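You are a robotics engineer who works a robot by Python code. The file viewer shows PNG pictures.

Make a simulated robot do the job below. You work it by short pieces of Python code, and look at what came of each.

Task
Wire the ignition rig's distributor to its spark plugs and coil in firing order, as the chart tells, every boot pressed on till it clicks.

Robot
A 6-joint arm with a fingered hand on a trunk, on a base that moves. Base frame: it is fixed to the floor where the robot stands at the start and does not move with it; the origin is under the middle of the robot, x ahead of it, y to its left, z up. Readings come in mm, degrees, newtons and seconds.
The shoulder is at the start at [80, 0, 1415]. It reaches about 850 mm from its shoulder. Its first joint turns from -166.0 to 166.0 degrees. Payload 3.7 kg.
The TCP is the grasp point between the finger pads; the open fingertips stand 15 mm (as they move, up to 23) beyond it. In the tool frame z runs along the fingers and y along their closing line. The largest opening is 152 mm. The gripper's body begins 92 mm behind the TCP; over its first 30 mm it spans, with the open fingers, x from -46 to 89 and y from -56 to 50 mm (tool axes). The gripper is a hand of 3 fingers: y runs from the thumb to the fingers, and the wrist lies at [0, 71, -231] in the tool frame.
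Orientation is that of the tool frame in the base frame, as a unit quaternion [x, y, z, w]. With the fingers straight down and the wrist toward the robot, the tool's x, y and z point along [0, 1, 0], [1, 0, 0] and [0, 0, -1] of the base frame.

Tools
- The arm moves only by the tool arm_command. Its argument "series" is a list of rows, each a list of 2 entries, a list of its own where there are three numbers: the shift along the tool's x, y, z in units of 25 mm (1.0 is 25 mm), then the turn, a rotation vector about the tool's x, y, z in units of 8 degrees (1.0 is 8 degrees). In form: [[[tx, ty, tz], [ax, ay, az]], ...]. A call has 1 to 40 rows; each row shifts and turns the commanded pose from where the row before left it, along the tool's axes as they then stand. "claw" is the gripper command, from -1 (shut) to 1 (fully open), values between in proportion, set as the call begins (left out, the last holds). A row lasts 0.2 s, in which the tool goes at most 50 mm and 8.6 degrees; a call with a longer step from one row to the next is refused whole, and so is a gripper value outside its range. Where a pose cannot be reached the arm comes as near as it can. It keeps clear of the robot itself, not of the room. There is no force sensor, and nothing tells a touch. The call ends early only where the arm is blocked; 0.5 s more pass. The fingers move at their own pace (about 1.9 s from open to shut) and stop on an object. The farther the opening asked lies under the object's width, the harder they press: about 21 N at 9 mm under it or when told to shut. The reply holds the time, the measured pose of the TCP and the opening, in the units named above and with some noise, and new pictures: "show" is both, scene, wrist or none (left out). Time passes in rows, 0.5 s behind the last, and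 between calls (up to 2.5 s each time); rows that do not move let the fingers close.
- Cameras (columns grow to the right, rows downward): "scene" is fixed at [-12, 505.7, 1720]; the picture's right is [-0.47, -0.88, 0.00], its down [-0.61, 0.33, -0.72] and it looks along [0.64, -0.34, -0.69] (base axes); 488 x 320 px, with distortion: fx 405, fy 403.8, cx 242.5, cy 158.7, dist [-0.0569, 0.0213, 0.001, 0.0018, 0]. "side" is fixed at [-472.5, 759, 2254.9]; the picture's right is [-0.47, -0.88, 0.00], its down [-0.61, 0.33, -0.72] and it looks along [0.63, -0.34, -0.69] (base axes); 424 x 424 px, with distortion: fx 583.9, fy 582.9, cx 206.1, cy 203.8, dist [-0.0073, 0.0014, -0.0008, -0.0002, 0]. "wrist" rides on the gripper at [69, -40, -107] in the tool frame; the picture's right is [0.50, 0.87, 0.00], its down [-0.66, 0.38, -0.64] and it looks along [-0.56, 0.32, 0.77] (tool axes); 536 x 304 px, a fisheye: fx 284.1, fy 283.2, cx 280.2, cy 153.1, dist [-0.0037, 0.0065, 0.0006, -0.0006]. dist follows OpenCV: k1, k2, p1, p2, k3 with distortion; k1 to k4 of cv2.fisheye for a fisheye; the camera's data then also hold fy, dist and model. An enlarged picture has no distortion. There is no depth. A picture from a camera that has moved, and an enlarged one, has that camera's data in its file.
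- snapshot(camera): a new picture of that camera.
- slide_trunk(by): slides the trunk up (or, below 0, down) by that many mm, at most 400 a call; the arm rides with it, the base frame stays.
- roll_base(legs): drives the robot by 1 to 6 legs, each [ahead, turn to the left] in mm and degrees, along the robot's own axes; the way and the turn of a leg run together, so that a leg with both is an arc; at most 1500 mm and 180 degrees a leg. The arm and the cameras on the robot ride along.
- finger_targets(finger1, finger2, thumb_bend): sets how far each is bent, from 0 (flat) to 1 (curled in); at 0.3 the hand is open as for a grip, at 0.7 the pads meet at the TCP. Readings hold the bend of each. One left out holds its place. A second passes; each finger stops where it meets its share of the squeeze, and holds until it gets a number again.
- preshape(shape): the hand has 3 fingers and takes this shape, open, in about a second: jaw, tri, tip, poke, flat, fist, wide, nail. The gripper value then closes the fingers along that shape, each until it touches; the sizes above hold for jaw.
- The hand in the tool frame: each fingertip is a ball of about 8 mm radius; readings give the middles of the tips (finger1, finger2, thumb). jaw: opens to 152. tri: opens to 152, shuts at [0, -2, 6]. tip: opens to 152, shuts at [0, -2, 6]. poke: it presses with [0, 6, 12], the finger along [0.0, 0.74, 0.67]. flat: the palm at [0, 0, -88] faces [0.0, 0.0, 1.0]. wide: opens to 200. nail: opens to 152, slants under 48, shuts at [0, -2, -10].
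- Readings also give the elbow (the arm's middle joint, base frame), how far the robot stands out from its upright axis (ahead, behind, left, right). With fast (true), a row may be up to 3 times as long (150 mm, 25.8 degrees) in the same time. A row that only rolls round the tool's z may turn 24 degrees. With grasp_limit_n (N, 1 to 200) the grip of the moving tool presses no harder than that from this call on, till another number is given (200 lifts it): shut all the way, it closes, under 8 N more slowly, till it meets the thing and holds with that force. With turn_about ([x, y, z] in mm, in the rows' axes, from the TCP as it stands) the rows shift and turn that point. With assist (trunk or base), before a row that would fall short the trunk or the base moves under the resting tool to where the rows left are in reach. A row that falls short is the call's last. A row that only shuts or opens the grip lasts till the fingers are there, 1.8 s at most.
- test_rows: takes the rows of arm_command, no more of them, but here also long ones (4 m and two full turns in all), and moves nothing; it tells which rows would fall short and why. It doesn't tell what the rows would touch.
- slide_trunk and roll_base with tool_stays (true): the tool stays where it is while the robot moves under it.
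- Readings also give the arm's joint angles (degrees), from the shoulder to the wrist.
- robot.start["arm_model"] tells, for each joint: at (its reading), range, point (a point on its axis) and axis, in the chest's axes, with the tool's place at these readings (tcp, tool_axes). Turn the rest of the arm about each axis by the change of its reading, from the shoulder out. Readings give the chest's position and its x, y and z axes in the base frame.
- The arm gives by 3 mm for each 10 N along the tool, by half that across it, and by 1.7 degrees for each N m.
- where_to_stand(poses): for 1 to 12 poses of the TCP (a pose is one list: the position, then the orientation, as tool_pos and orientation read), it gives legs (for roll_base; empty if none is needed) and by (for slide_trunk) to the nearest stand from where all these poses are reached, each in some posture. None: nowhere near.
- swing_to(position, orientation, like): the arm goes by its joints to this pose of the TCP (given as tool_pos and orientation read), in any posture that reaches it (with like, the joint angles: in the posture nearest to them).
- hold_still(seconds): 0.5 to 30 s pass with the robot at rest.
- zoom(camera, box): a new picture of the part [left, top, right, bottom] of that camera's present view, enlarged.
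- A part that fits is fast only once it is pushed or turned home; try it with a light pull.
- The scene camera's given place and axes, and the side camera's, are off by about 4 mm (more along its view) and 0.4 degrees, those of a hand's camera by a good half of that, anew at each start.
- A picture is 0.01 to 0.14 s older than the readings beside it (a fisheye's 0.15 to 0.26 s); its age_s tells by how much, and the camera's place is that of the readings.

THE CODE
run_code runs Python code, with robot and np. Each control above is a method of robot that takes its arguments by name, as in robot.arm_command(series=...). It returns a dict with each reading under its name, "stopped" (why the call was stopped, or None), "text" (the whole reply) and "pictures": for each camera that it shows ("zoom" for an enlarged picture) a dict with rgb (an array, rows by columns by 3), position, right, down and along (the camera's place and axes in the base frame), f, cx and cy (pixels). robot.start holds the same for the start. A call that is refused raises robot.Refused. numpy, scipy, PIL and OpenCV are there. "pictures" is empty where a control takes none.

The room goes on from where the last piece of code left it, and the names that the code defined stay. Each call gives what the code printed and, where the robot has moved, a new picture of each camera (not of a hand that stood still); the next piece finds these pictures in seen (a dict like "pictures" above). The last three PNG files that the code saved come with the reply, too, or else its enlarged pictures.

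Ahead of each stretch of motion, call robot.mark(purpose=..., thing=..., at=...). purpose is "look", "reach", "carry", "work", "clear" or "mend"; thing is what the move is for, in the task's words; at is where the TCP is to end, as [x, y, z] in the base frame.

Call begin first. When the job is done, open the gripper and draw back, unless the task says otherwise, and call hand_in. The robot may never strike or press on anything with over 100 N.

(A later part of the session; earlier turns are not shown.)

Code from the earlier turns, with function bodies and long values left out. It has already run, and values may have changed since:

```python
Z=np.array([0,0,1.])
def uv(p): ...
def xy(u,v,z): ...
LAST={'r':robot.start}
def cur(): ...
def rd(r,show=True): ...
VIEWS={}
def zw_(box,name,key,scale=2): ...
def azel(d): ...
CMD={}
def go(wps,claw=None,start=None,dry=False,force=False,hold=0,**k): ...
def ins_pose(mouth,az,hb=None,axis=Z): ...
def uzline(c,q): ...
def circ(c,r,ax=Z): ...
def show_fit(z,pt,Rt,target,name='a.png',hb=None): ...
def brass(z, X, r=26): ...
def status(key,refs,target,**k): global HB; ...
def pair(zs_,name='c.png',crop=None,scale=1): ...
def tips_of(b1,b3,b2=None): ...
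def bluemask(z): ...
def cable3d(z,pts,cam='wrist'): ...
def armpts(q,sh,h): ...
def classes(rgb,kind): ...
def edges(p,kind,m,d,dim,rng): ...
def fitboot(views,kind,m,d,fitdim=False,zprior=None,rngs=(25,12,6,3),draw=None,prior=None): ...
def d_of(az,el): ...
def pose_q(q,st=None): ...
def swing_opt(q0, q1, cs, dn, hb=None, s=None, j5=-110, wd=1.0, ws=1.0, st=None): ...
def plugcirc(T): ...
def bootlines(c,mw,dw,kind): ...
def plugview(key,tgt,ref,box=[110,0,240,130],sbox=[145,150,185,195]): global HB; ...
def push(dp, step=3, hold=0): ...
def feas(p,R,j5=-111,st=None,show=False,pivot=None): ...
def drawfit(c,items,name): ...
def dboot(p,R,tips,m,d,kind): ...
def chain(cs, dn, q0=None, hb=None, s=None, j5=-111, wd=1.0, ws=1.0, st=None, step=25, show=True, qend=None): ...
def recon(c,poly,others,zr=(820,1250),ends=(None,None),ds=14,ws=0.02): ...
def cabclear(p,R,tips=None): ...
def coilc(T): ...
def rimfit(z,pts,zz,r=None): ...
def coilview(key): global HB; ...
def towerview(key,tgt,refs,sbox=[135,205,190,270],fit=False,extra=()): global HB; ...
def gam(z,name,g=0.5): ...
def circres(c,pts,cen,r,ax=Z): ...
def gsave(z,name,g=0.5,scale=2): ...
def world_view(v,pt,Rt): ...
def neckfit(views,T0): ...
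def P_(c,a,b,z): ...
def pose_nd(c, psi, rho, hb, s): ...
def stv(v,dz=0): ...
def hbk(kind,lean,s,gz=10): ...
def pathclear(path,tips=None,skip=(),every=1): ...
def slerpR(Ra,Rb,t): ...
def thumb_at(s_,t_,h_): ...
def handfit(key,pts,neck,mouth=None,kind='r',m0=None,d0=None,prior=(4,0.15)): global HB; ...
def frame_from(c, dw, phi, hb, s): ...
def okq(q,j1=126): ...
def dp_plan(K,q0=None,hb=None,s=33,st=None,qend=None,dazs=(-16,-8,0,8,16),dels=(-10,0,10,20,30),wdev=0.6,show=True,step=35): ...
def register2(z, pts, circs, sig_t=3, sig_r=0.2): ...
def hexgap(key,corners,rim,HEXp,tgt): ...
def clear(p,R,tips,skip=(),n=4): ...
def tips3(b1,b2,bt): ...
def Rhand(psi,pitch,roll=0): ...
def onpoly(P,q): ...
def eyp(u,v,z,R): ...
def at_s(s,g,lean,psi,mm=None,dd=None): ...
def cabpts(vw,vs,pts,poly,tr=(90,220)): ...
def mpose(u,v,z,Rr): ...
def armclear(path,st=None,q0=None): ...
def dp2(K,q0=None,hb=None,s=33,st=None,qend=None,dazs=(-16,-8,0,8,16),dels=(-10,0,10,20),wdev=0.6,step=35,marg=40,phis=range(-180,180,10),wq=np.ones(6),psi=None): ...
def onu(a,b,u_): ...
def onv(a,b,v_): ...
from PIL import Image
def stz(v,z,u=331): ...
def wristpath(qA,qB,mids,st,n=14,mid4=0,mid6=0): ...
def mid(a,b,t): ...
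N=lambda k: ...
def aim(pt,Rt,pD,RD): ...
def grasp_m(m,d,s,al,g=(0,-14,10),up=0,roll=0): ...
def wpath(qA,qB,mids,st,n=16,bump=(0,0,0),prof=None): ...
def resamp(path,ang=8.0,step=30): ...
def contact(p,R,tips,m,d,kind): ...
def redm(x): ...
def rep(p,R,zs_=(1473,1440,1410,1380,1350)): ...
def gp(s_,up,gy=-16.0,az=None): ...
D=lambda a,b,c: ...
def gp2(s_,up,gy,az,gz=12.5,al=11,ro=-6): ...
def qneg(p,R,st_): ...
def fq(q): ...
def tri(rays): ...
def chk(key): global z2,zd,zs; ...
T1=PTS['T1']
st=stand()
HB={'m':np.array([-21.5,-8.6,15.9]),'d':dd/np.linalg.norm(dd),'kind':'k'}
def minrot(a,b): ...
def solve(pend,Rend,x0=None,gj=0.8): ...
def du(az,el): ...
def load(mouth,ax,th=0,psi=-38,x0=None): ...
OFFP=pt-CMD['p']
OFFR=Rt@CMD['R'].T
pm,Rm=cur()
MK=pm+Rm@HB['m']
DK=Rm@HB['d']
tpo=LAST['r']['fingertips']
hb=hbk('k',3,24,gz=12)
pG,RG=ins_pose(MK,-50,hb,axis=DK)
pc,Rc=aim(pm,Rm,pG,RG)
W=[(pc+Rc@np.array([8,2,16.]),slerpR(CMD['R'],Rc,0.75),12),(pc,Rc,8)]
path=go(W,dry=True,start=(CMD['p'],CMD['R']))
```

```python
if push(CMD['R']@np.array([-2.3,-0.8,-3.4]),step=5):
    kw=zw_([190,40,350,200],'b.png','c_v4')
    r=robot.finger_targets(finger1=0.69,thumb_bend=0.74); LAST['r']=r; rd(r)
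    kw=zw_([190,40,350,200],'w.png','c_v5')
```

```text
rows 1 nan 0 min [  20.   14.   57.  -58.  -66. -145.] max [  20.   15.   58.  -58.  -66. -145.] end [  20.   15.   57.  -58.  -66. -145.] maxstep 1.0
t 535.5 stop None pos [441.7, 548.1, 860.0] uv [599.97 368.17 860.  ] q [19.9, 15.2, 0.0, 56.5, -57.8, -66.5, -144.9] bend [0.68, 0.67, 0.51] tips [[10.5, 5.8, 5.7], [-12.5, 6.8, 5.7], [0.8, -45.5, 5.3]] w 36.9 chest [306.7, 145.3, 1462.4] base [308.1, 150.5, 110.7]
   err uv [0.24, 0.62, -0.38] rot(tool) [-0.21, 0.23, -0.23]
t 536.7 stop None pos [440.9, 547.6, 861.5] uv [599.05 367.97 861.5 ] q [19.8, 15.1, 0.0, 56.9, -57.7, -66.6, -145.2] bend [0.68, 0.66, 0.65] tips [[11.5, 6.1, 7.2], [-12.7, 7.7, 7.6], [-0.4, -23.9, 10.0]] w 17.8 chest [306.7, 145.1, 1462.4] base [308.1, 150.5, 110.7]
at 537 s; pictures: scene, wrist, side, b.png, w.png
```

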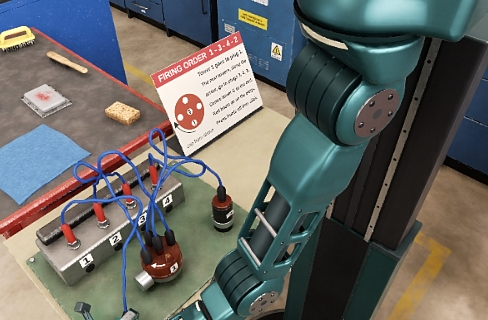

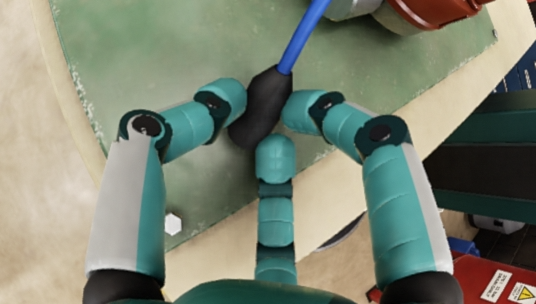

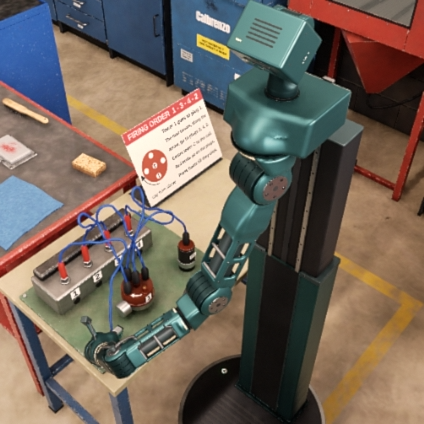

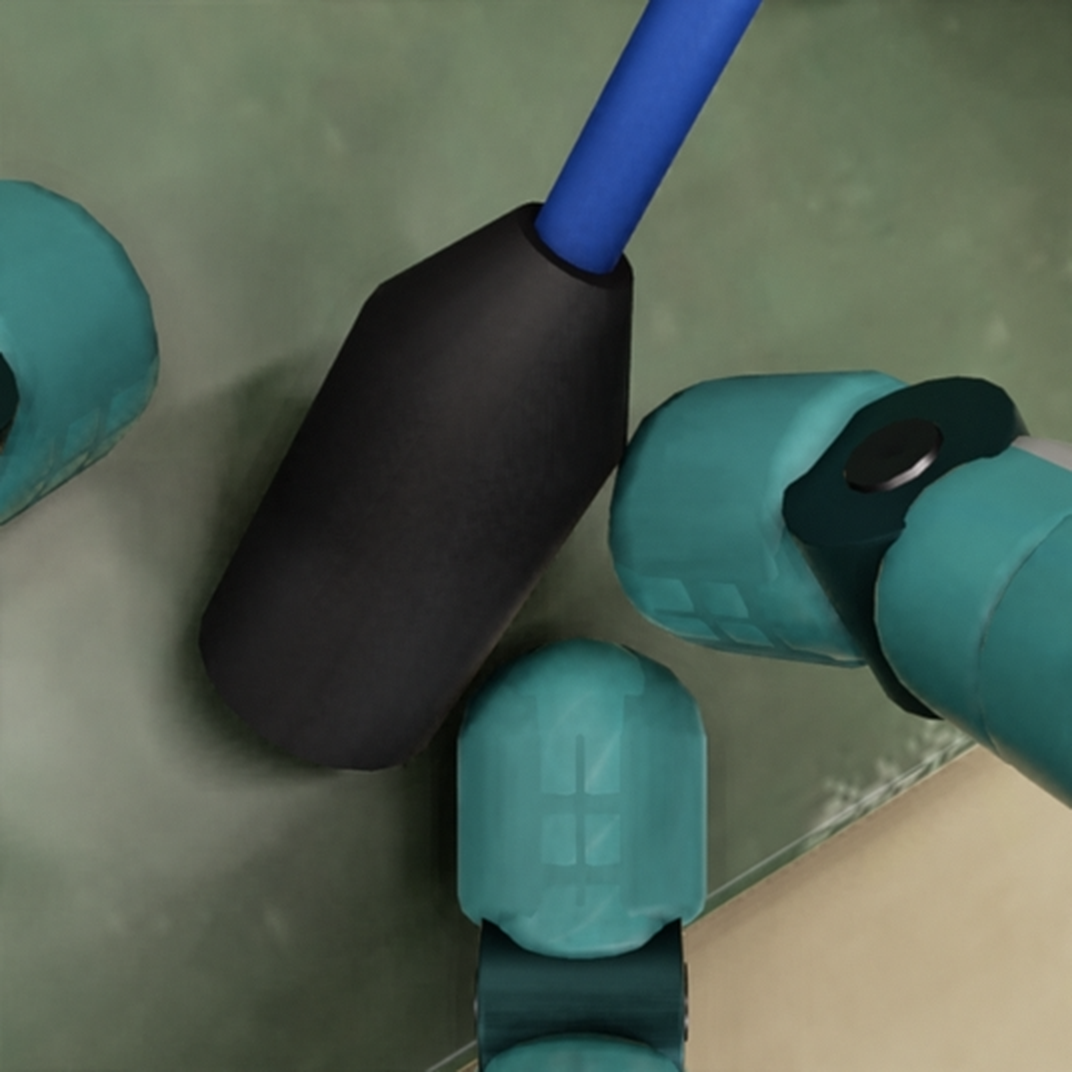

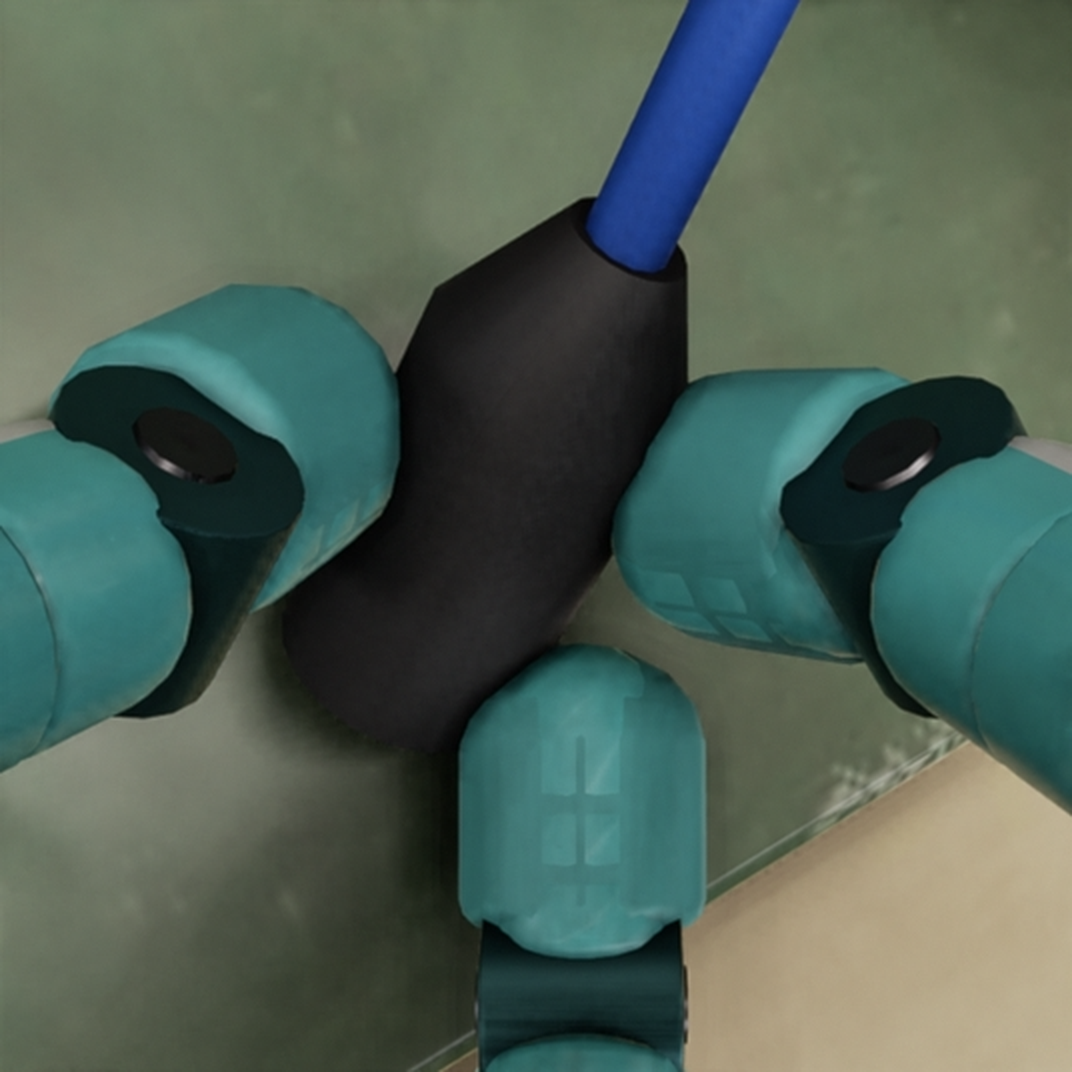

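```python
handfit('c_v5',[(436,288),(399,372),(288,600),(281,630),(292,675),(325,715),(370,742),(415,752),(450,750),(562,638),(585,600),(608,560),(688,375),(687,260),(580,199)],(630,240),kind='k',m0=np.array([-22,-7,16.]),d0=np.array([1,-0.05,-0.06]),prior=(6,0.3))
print(HB['m']+HB['d']*23)
```

```text
m [-21.3  -7.1  17.9] d [0.994, -0.062, -0.095] lean 5.4 yaw -3.6 e 0.98 [[32.8, 17.0, -7.5], [8.6, 18.0, -9.4], [22.5, 16.5, -5.8]]
[ 1.58 -8.5  15.68]
at 537 s; pictures: a.png
```

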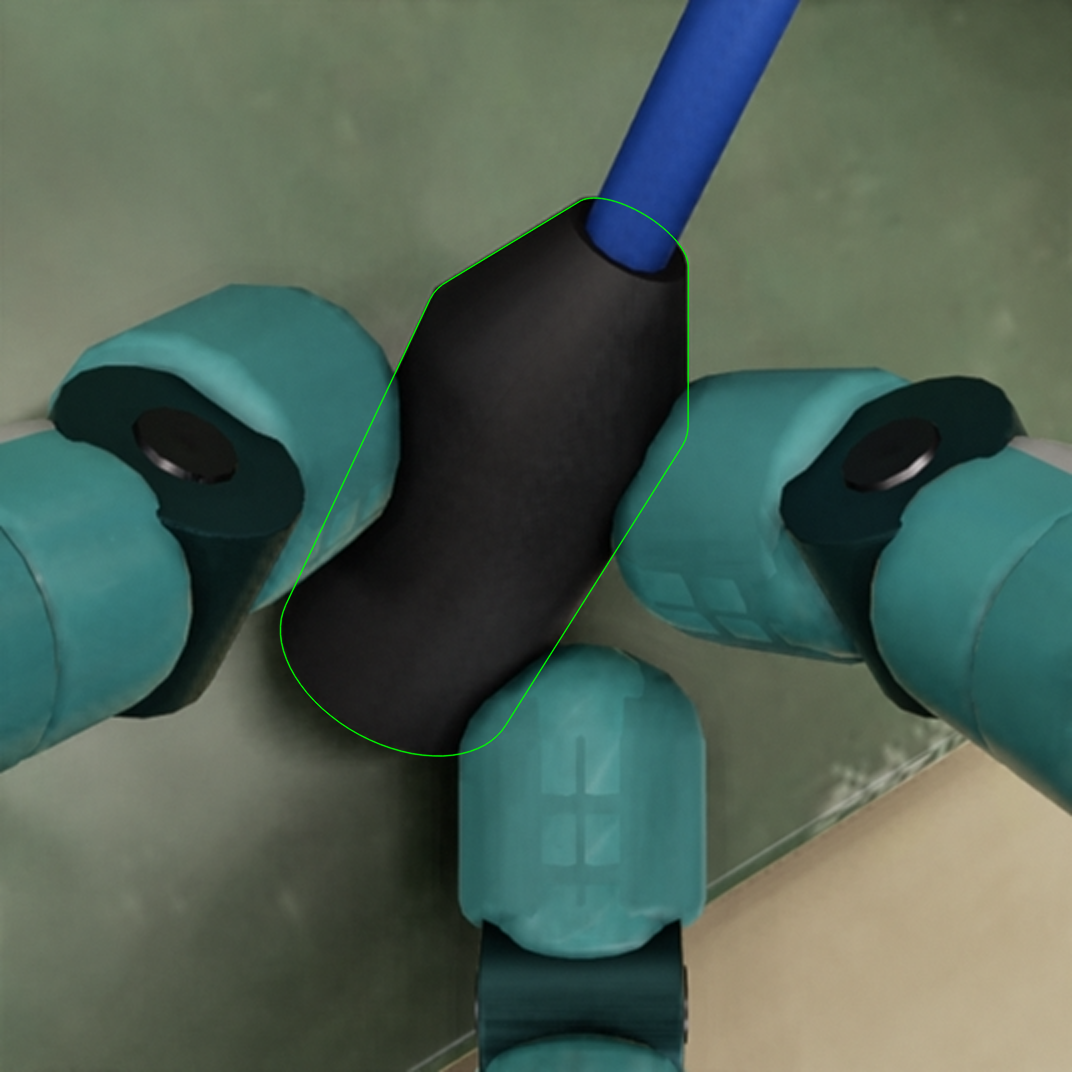

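```python
r=robot.finger_targets(thumb_bend=0.56); LAST['r']=r; rd(r)
kw=zw_([190,40,350,200],'w.png','c_v6')
```

```text
t 538.1 stop None pos [441.2, 547.3, 861.1] uv [599.23 367.59 861.1 ] q [19.9, 15.1, 0.0, 56.8, -57.7, -66.6, -145.2] bend [0.7, 0.67, 0.56] tips [[7.8, 5.4, 5.9], [-12.1, 7.5, 6.2], [0.4, -35.2, 8.0]] w 26.5 chest [306.9, 145.1, 1462.4] base [308.1, 150.5, 110.7]
at 538 s; pictures: scene, wrist, side, w.png
```

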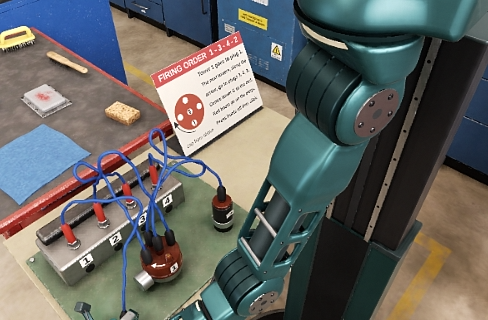

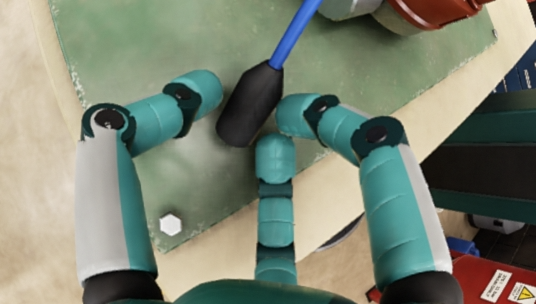

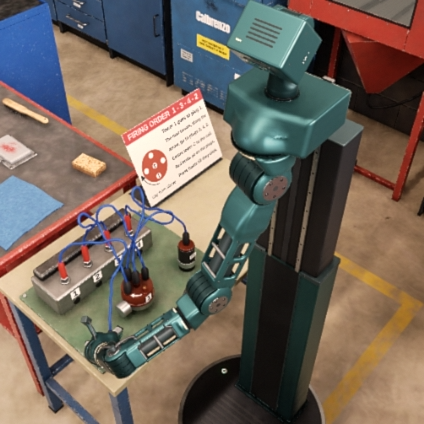

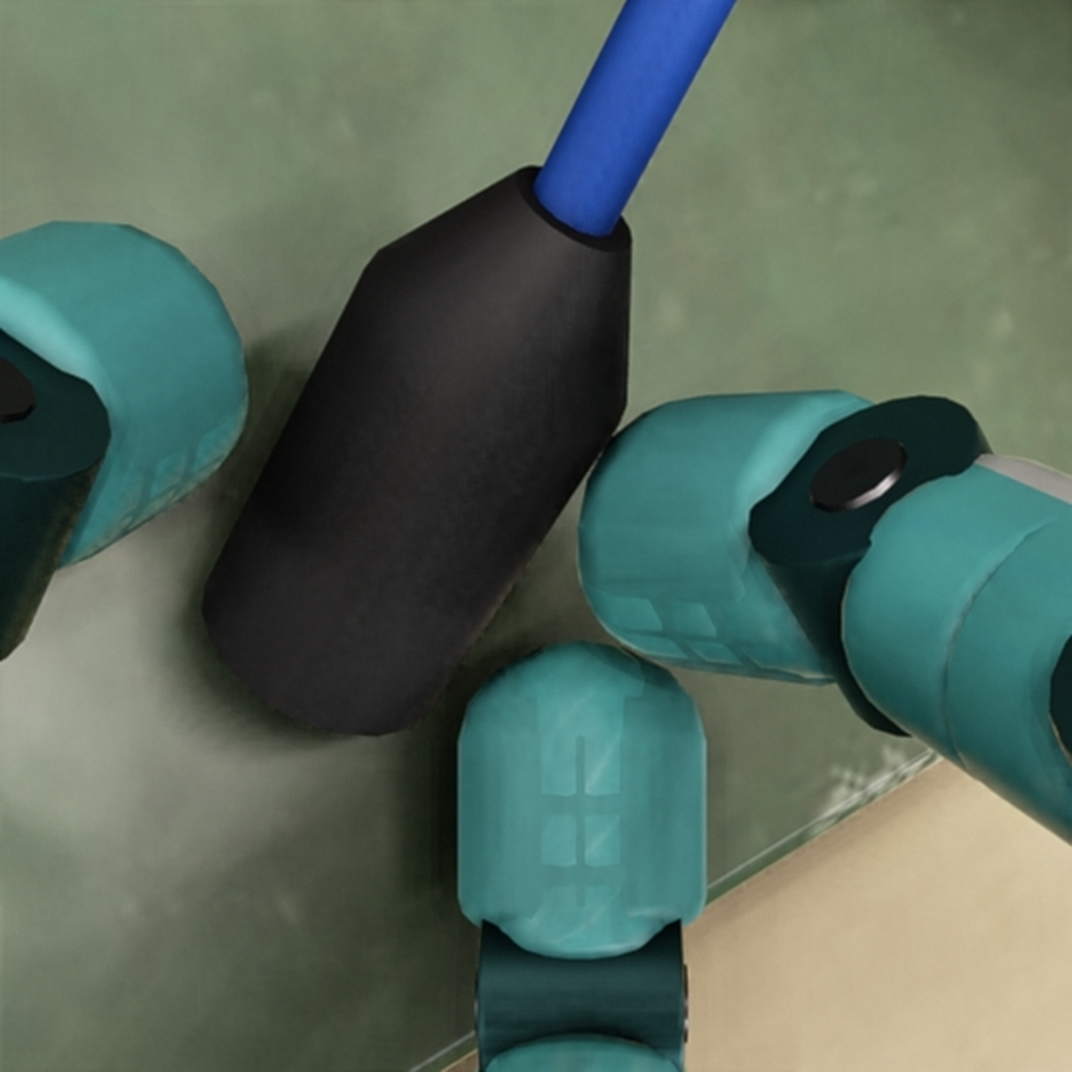

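```python
handfit('c_v6',[(379,252),(364,270),(288,420),(208,582),(202,612),(214,655),(250,698),(300,726),(355,736),(400,731),(420,714),(520,570),(625,415),(632,238),(525,167)],(576,208),kind='k',m0=np.array([-22,-14,15.]),d0=np.array([1,0,-0.05]),prior=(6,0.3))
c=HB['m']+HB['d']*24; print(c)
```

```text
m [-21.5 -14.4  16. ] d [0.998, -0.005, -0.059] lean 3.4 yaw -0.3 e 1.02 [[29.7, 21.6, -8.3], [9.8, 23.8, -9.2], [22.4, 21.7, -6.7]]
[  2.48 -14.55  14.55]
at 538 s; pictures: a.png
```

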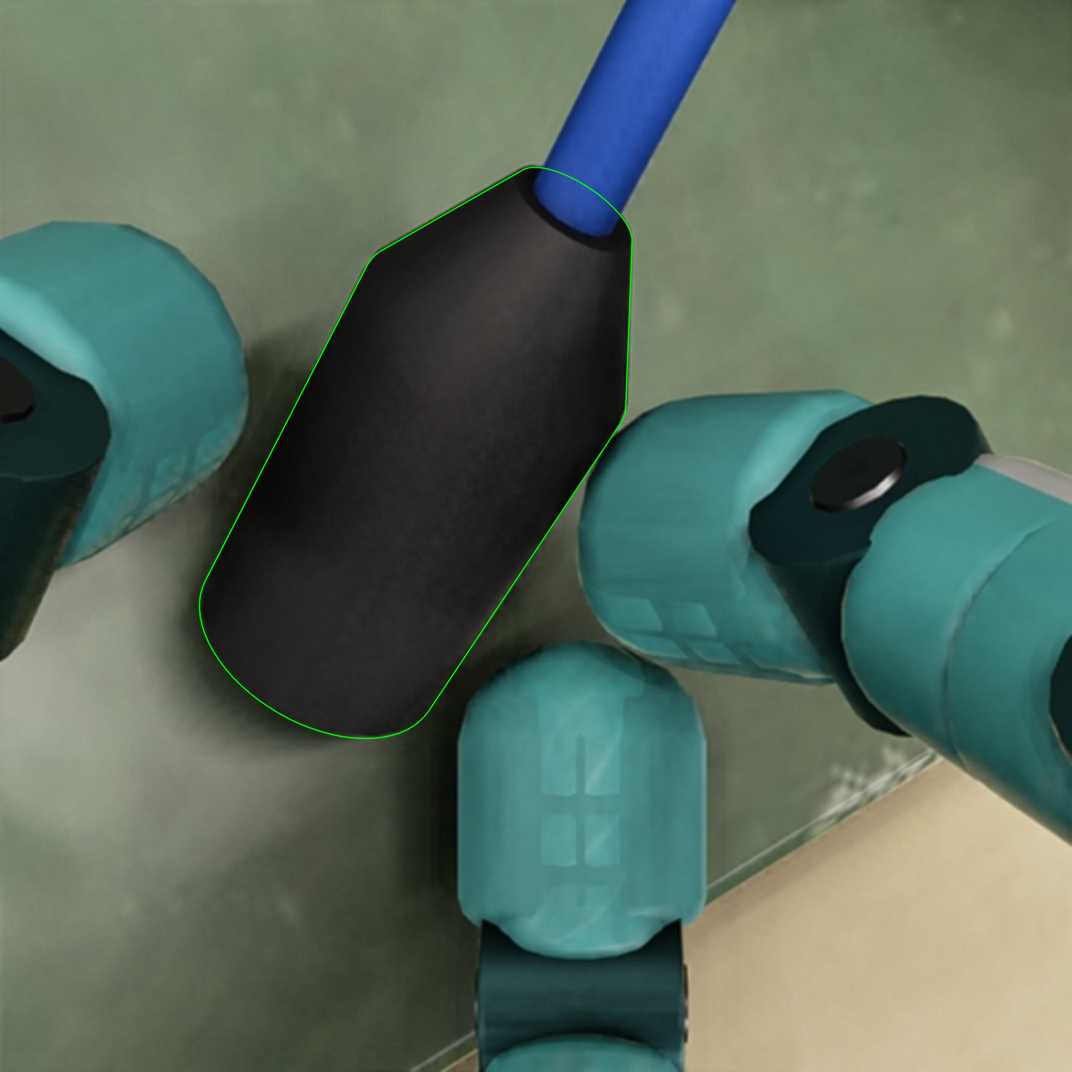

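```python
if push(CMD['R']@np.array([2.8,-1.3,4.4]),step=3):
    kw=zw_([190,40,350,200],'b.png','c_v7')
    r=robot.finger_targets(thumb_bend=0.74); LAST['r']=r; rd(r)
    kw=zw_([190,40,350,200],'w.png','c_v8')
```

```text
rows 2 nan 0 min [  20.   15.   57.  -58.  -66. -145.] max [  21.   15.   57.  -58.  -66. -145.] end [  21.   15.   57.  -58.  -66. -145.] maxstep 0.0
t 538.8 stop None pos [444.6, 547.1, 859.6] uv [602.36 366.26 859.6 ] q [20.7, 15.1, 0.0, 56.6, -57.9, -65.8, -145.4] bend [0.69, 0.67, 0.56] tips [[8.2, 5.1, 5.8], [-12.1, 7.5, 6.2], [0.1, -35.0, 7.2]] w 26.3 chest [307.0, 145.1, 1462.4] base [308.1, 150.5, 110.7]
   err uv [-1.56, 1.82, 0.44] rot(tool) [-0.28, 0.13, -0.41]
t 539.9 stop None pos [444.8, 547.3, 859.9] uv [602.62 366.38 859.9 ] q [20.7, 15.2, 0.0, 56.4, -58.1, -65.8, -145.2] bend [0.68, 0.67, 0.65] tips [[10.6, 5.7, 6.5], [-12.9, 6.8, 6.7], [-0.2, -25.3, 10.9]] w 18.2 chest [306.8, 144.8, 1462.5] base [308.1, 150.5, 110.7]
at 540 s; pictures: scene, wrist, side, b.png, w.png
```

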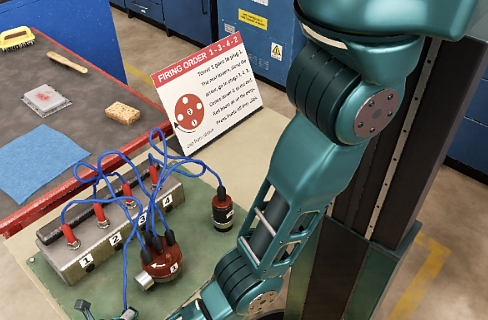

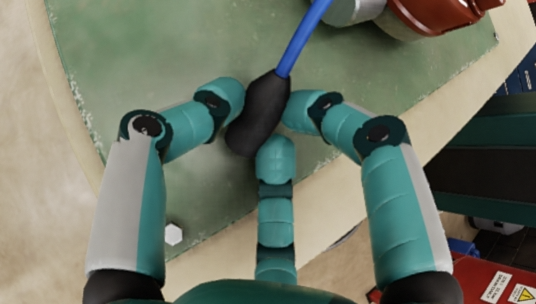

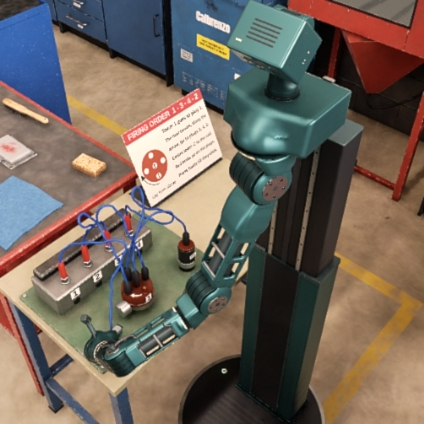

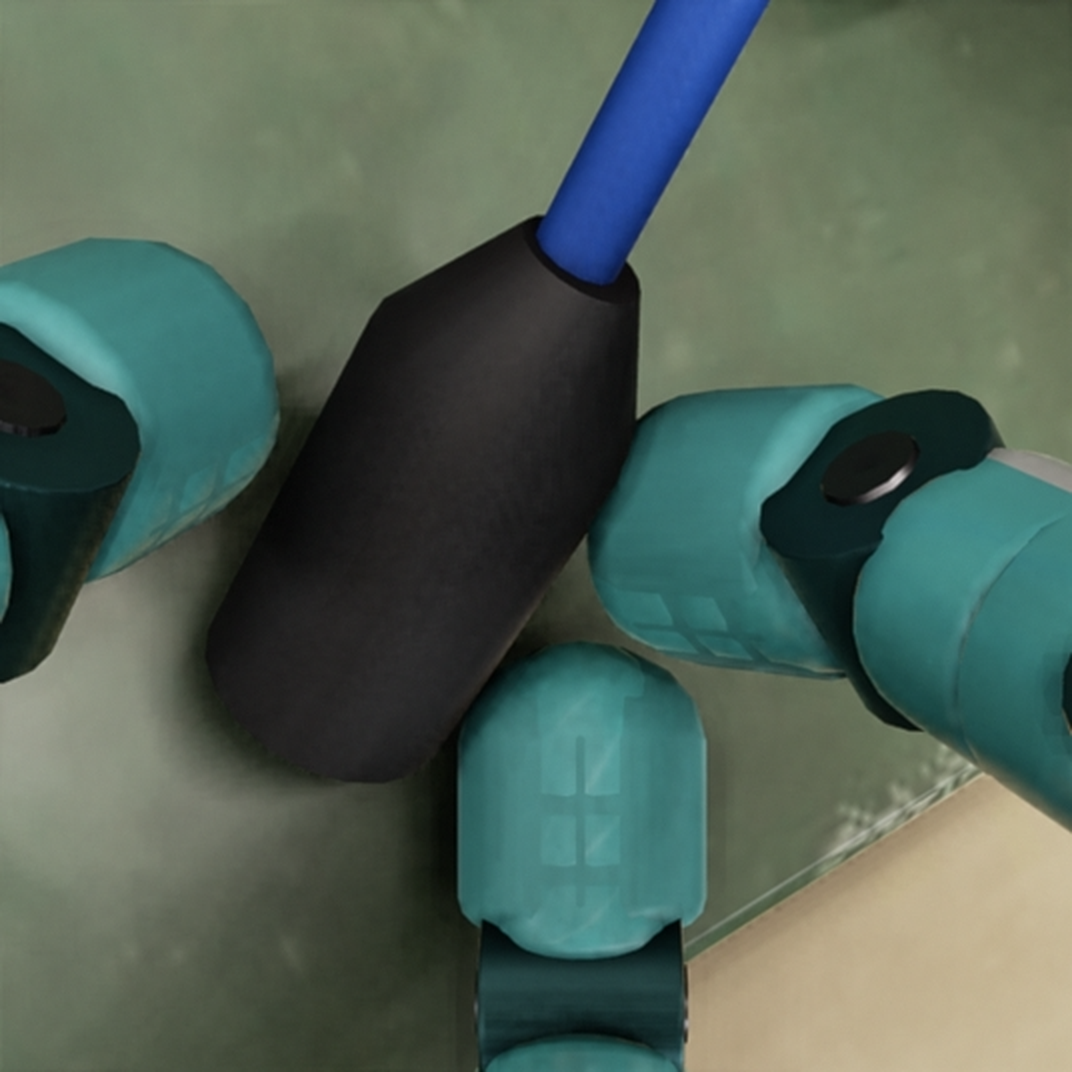

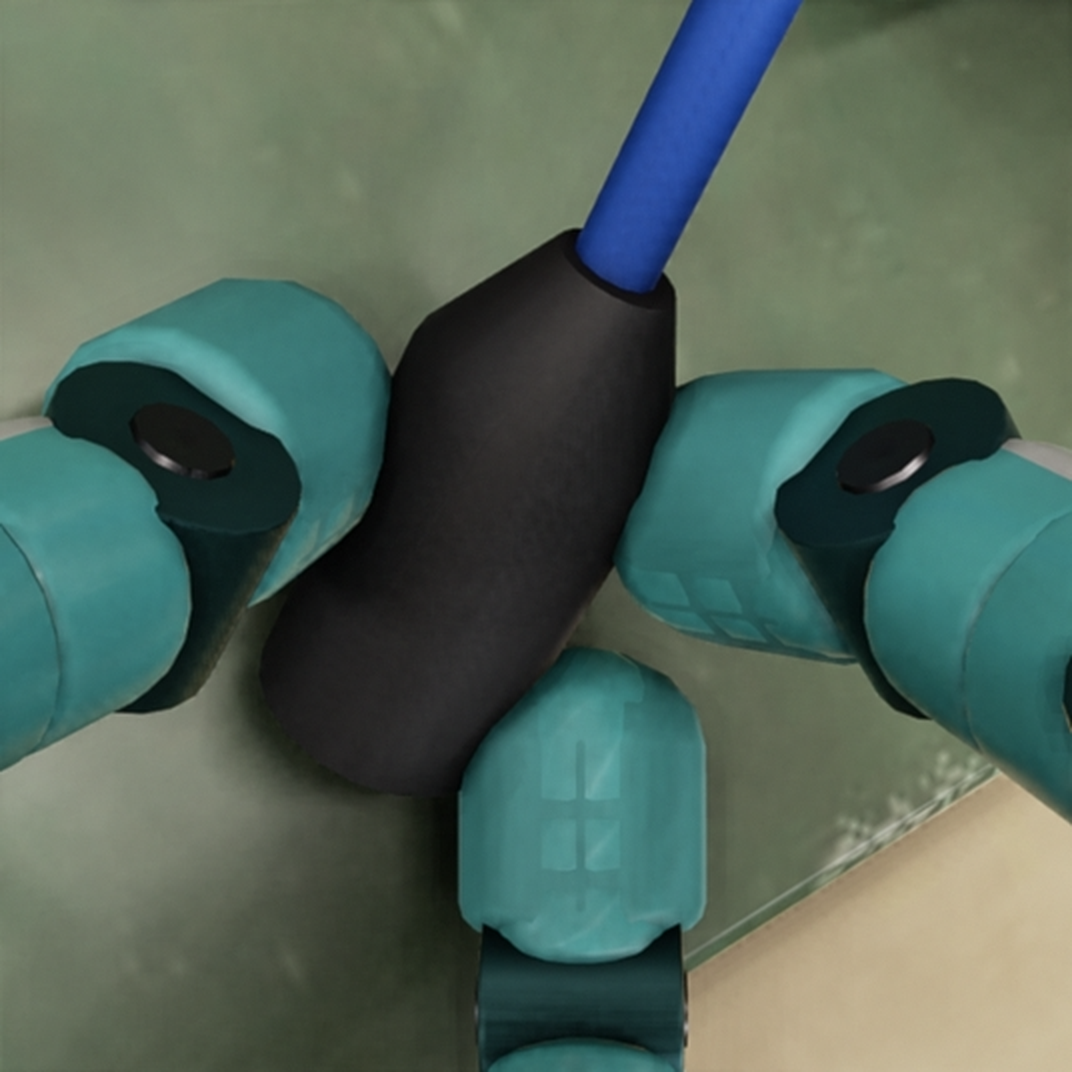

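```python
handfit('c_v8',[(428,316),(412,335),(392,374),(266,645),(261,675),(270,720),(300,758),(350,785),(405,796),(455,792),(565,648),(590,605),(613,567),(675,385),(675,290),(568,230)],(618,268),kind='k',m0=np.array([-23,-8,12.]),d0=np.array([1,-0.05,-0.06]),prior=(6,0.3))
print(HB['m']+HB['d']*23)
PSI=-35; AXT=d_of(18,79.5)
K=[(xy(598,345,868),-48,d_of(-38,56)),(xy(594,300,922),-42,d_of(-24,68)),(xy(602,250,944),-37,d_of(-3,74))]
W=[ins_pose(M,ps,axis=ax)+(22,) for M,ps,ax in K]
path=go(W,dry=True,start=(CMD['p'],CMD['R']))
if path: print(pathclear(path))
tp=LAST['r']['fingertips']
for M,ax in ((T1+Z*7,AXT),(T1-Z*3,AXT),(T1-Z*10,d_of(25,85)),(T1-Z*20,Z)):
    p,R=ins_pose(M,PSI,axis=ax); print(clear(p,R,tp,skip=('T1',)),qneg(p,R,st).round())
```

```text
m [-22.9  -7.8  12.7] d [0.998, -0.054, -0.041] lean 2.4 yaw -3.1 e 1.02 [[33.0, 16.0, -4.8], [9.4, 16.1, -5.5], [23.7, 16.3, -0.8]]
[ 0.04 -9.01 11.7 ]
rows 8 nan 0 min [  12.  -10.   57.  -76.  -78. -168.] max [  21.   15.   90.  -58.  -66. -145.] end [  13.  -10.   90.  -76.  -75. -168.] maxstep 5.0
[('board', (11.7, 0)), ('table', (17.7, 0)), ('T3', (28.4, 8)), ('T1', (33.6, 8)), ('cab_d', (34, 8)), ('TC', (43.3, 8)), ('chart', (44.0, 0))]
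{'TC': 7.0, 'T3': 9.5, 'cap': 25.9, 'T2': 33.5} [  19.  -13.   85.  -87.  -66. -163.]
{'TC': 7.0, 'T3': 7.2, 'cap': 17.2, 'T2': 31.8} [  19.  -12.   82.  -88.  -66. -160.]
{'TC': 8.6, 'cap': 9.5, 'T3': 9.5, 'T2': 32.5} [  17.  -10.   73.  -96.  -70. -150.]
{'cap': 0.3, 'TC': 9.8, 'T3': 11.5, 'T2': 34.0} [  17.   -7.   63. -102.  -74. -140.]
at 540 s; pictures: scene, wrist, side, a.png
```

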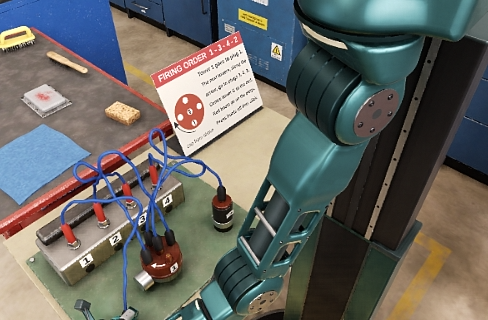

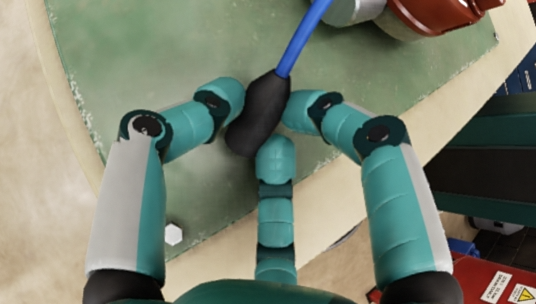

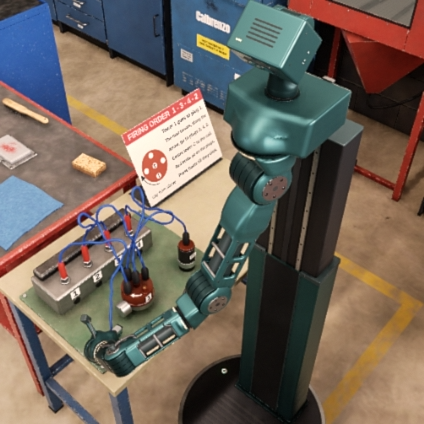

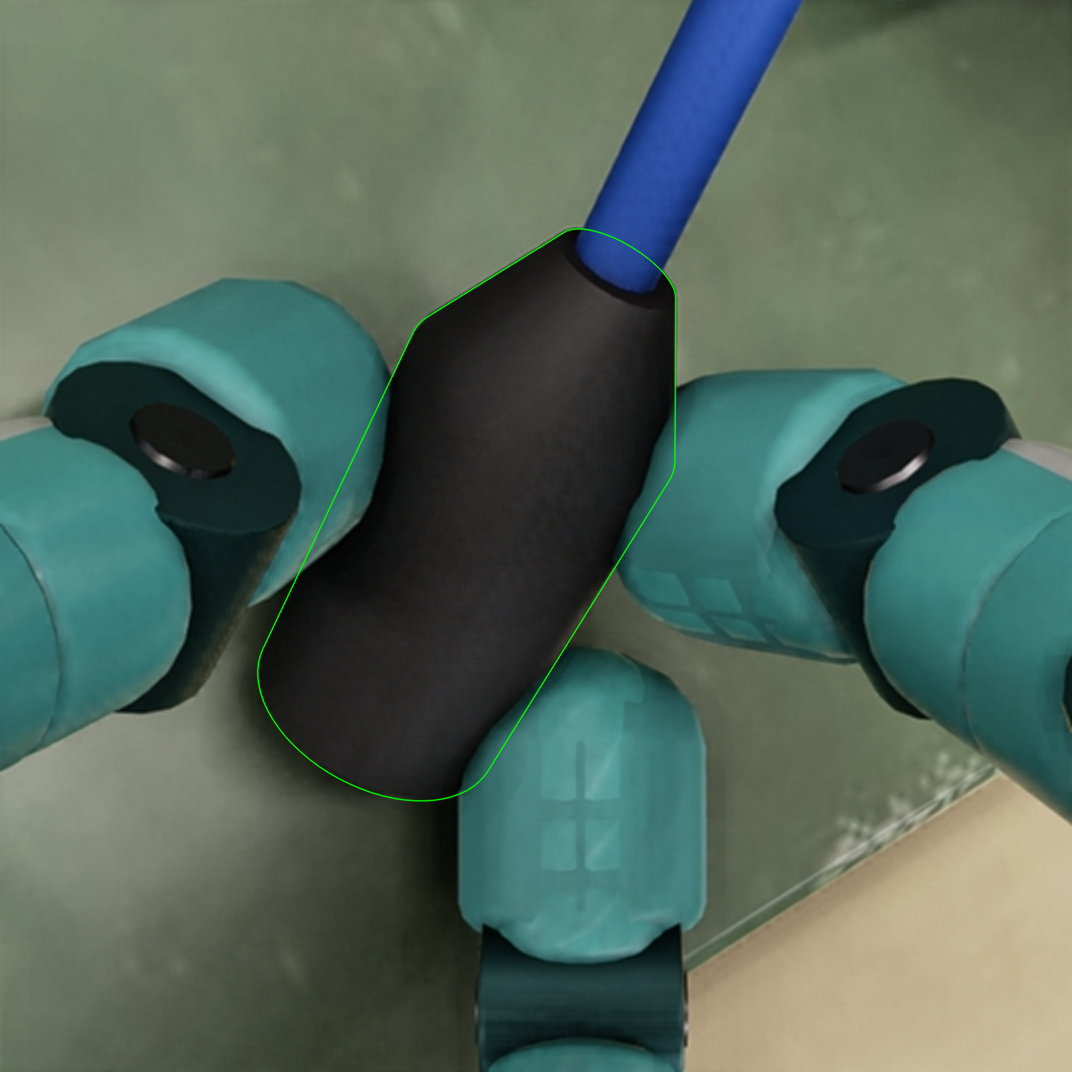

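```python
robot.mark(purpose='carry',thing='black boot of lead 1 to tower 1',at=ins_pose(T1+Z*7,PSI,axis=AXT)[0].round().tolist())
if go(W,start=(CMD['p'],CMD['R'])):
    kw=zw_([190,40,350,200],'w.png','c_w1')
```

```text
rows 8 nan 0 min [  12.  -10.   57.  -76.  -78. -168.] max [  21.   15.   90.  -58.  -66. -145.] end [  13.  -10.   90.  -76.  -75. -168.] maxstep 5.0
t 542.0 stop None pos [474.9, 434.1, 970.4] uv [593.   249.64 970.4 ] q [12.2, -10.2, 0.0, 89.8, -76.3, -74.7, -168.0] bend [0.68, 0.66, 0.65] tips [[10.6, 5.7, 6.5], [-12.9, 6.8, 6.7], [0.9, -26.1, 11.2]] w 18.1 chest [307.7, 144.9, 1462.3] base [308.1, 150.5, 110.7]
   err uv [-1.12, -0.13, 0.27] rot(tool) [0.22, -0.08, -0.14]
at 542 s; pictures: scene, wrist, side, w.png
```

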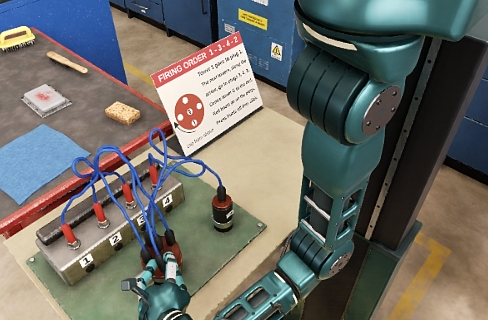

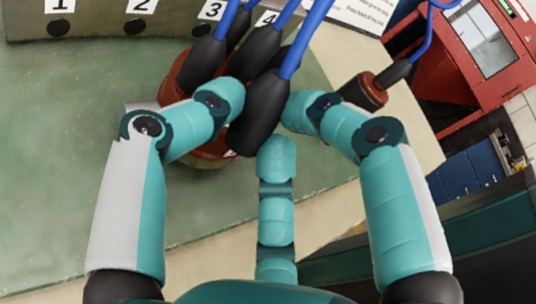

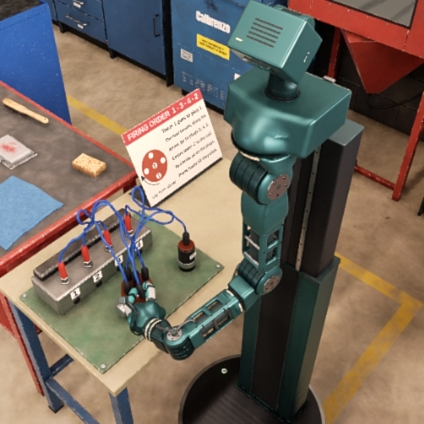

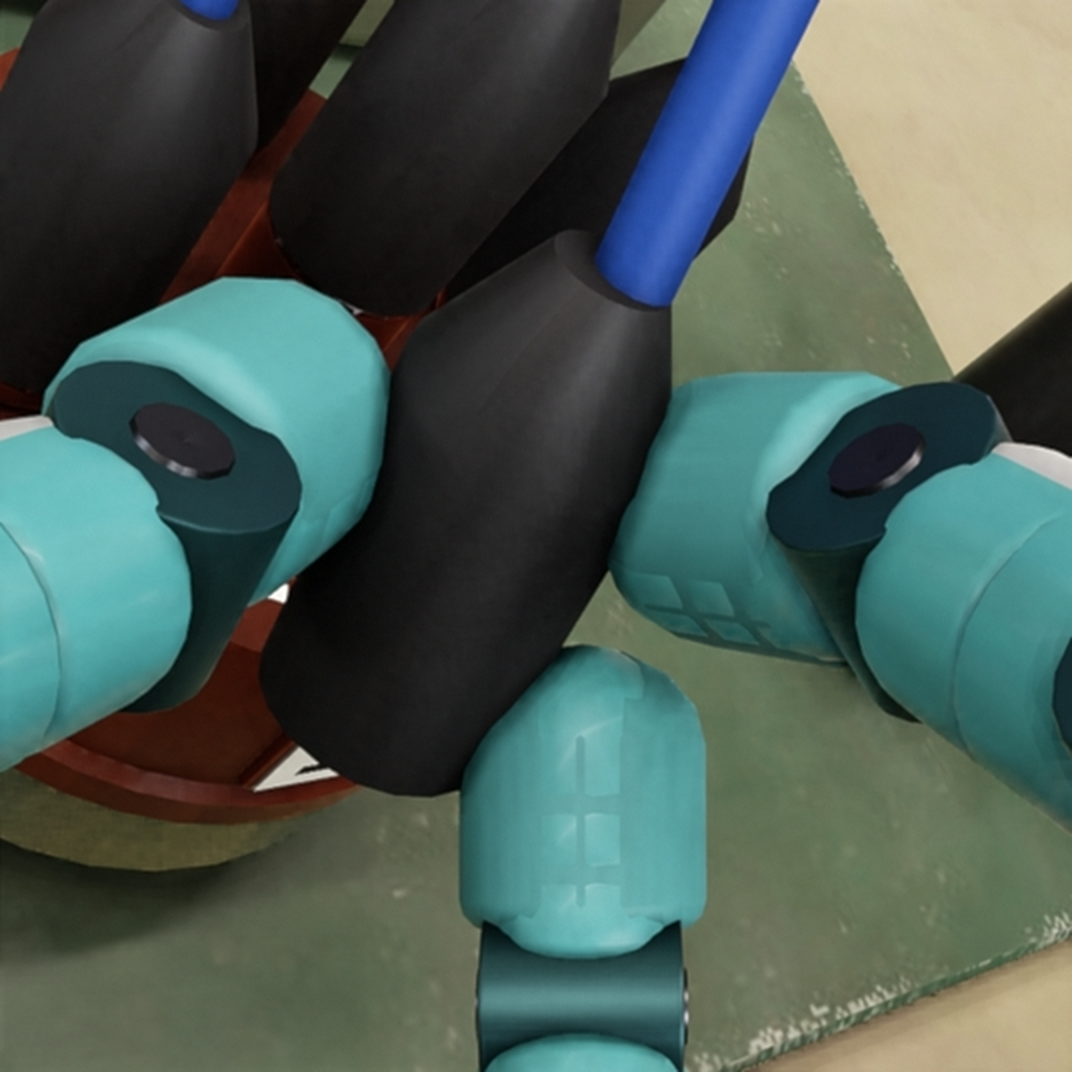

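```python
def tocmd(p,R): return p-OFFP,OFFR.T@R
pc,Rc=tocmd(*ins_pose(T1+Z*6.5,PSI,axis=AXT))
if go([(pc+Z*3+(CMD['p']-pc)*0.35,slerpR(CMD['R'],Rc,0.65),14),(pc,Rc,9)],start=(CMD['p'],CMD['R'])):
    kw=zw_([190,40,350,200],'w.png','c_w2')
```

```text
rows 4 nan 0 min [  12.  -13.   84.  -88.  -75. -168.] max [  18.  -10.   90.  -76.  -67. -161.] end [  18.  -13.   84.  -88.  -67. -161.] maxstep 3.0
t 543.3 stop None pos [506.7, 414.1, 964.6] uv [616.25 220.13 964.6 ] q [18.5, -13.2, 0.0, 84.2, -87.4, -66.8, -161.6] bend [0.68, 0.66, 0.65] tips [[10.6, 5.7, 6.5], [-12.9, 6.8, 6.7], [0.9, -26.1, 11.2]] w 18.1 chest [307.4, 145.3, 1463.6] base [308.1, 150.5, 110.7]
   err uv [-0.67, 2.15, 0.29] rot(tool) [0.01, -0.14, -0.36]
at 543 s; pictures: scene, wrist, side, w.png
```

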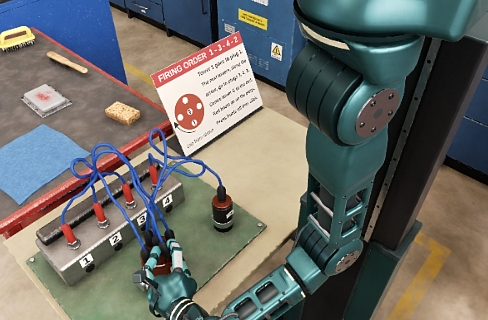

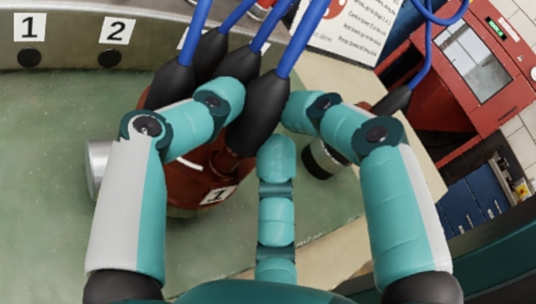

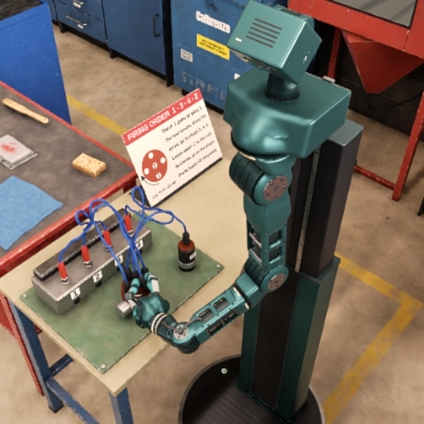

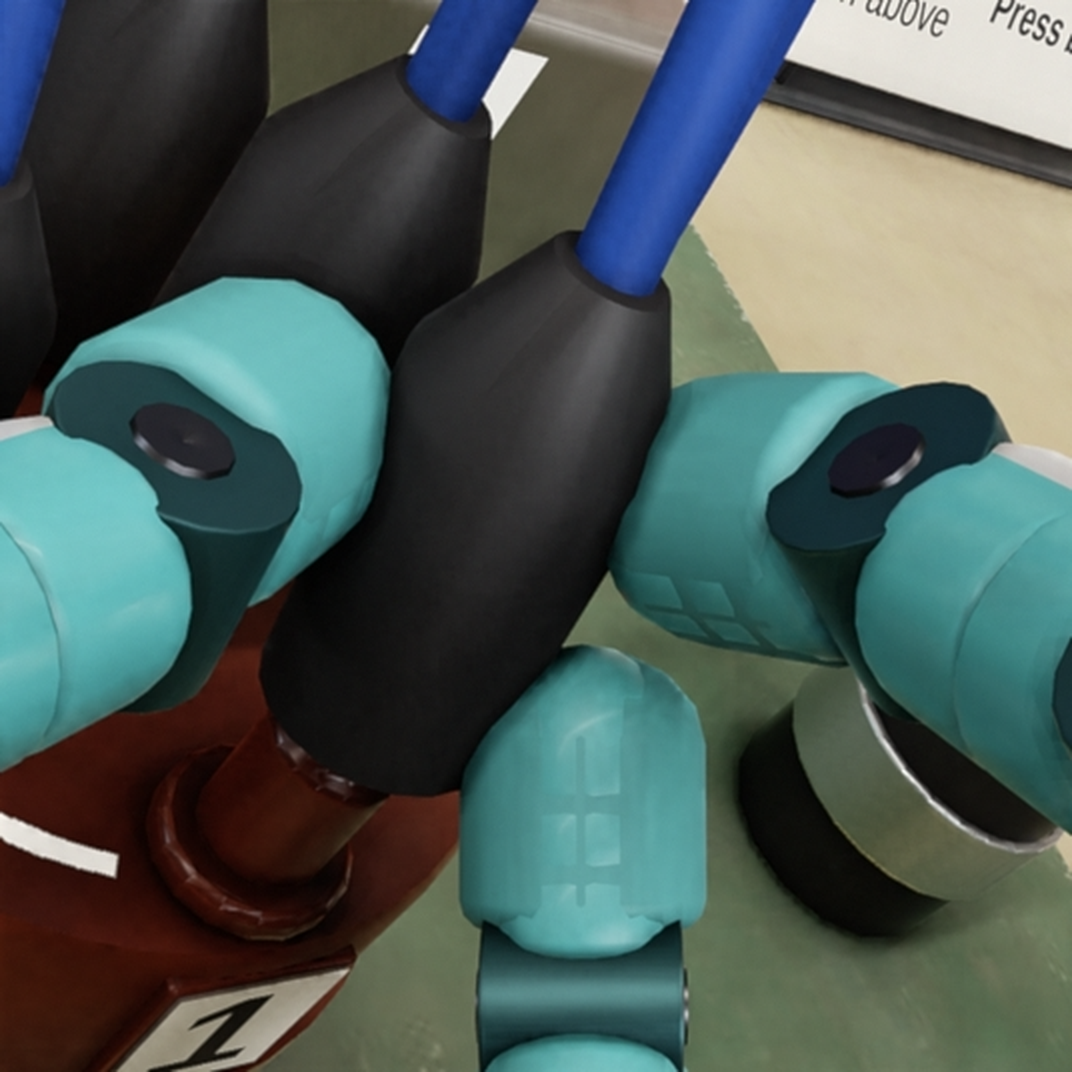

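```python
handfit('c_w2',[(425,318),(412,335),(270,640),(261,670),(268,712),(295,750),(345,782),(400,795),(450,793),(565,642),(588,603),(610,567),(671,385),(671,295),(566,232),(470,290)],(614,271),kind='k',prior=(3,0.1))
pt,Rt=register2(kw,[(kw,N('TC'),445,95)],[(kw,T1-Z*21.5,10.9,[(148,820),(158,870),(195,915),(245,938),(290,938),(330,915),(352,875),(165,775),(205,748)]),(kw,T1-Z*19,7.25,[(196,822),(212,858),(245,880),(280,882),(312,870)])])
off=show_fit(kw,pt,Rt,'T1','b.png'); print('true-cmd',uv(pt-CMD['p']).round(2))
```

```text
m [-23.7  -7.5  13.7] d [0.998, -0.057, -0.034] lean 1.9 yaw -3.3 e 0.8 [[33.7, 16.3, -6.0], [10.2, 16.3, -6.6], [25.7, 17.2, -1.7]]
reg shift uv [-0.1, 1.64, 0.39] rot [-0.18, 0.1, 0.1] res [0.1, 0.3, -0.0, -0.0, 0.2, 0.4, 0.3, 0.1, -0.1, 0.2, -0.1, 0.1, -0.1, 0.0, -0.2, -0.6, -0.4]
mouth - top (uv): [-1.13, 0.73, 5.1] axis tilt uv (deg) [10.2, 2.9]
true-cmd [-0.77  3.78  0.68]
at 543 s; pictures: a.png, b.png
```

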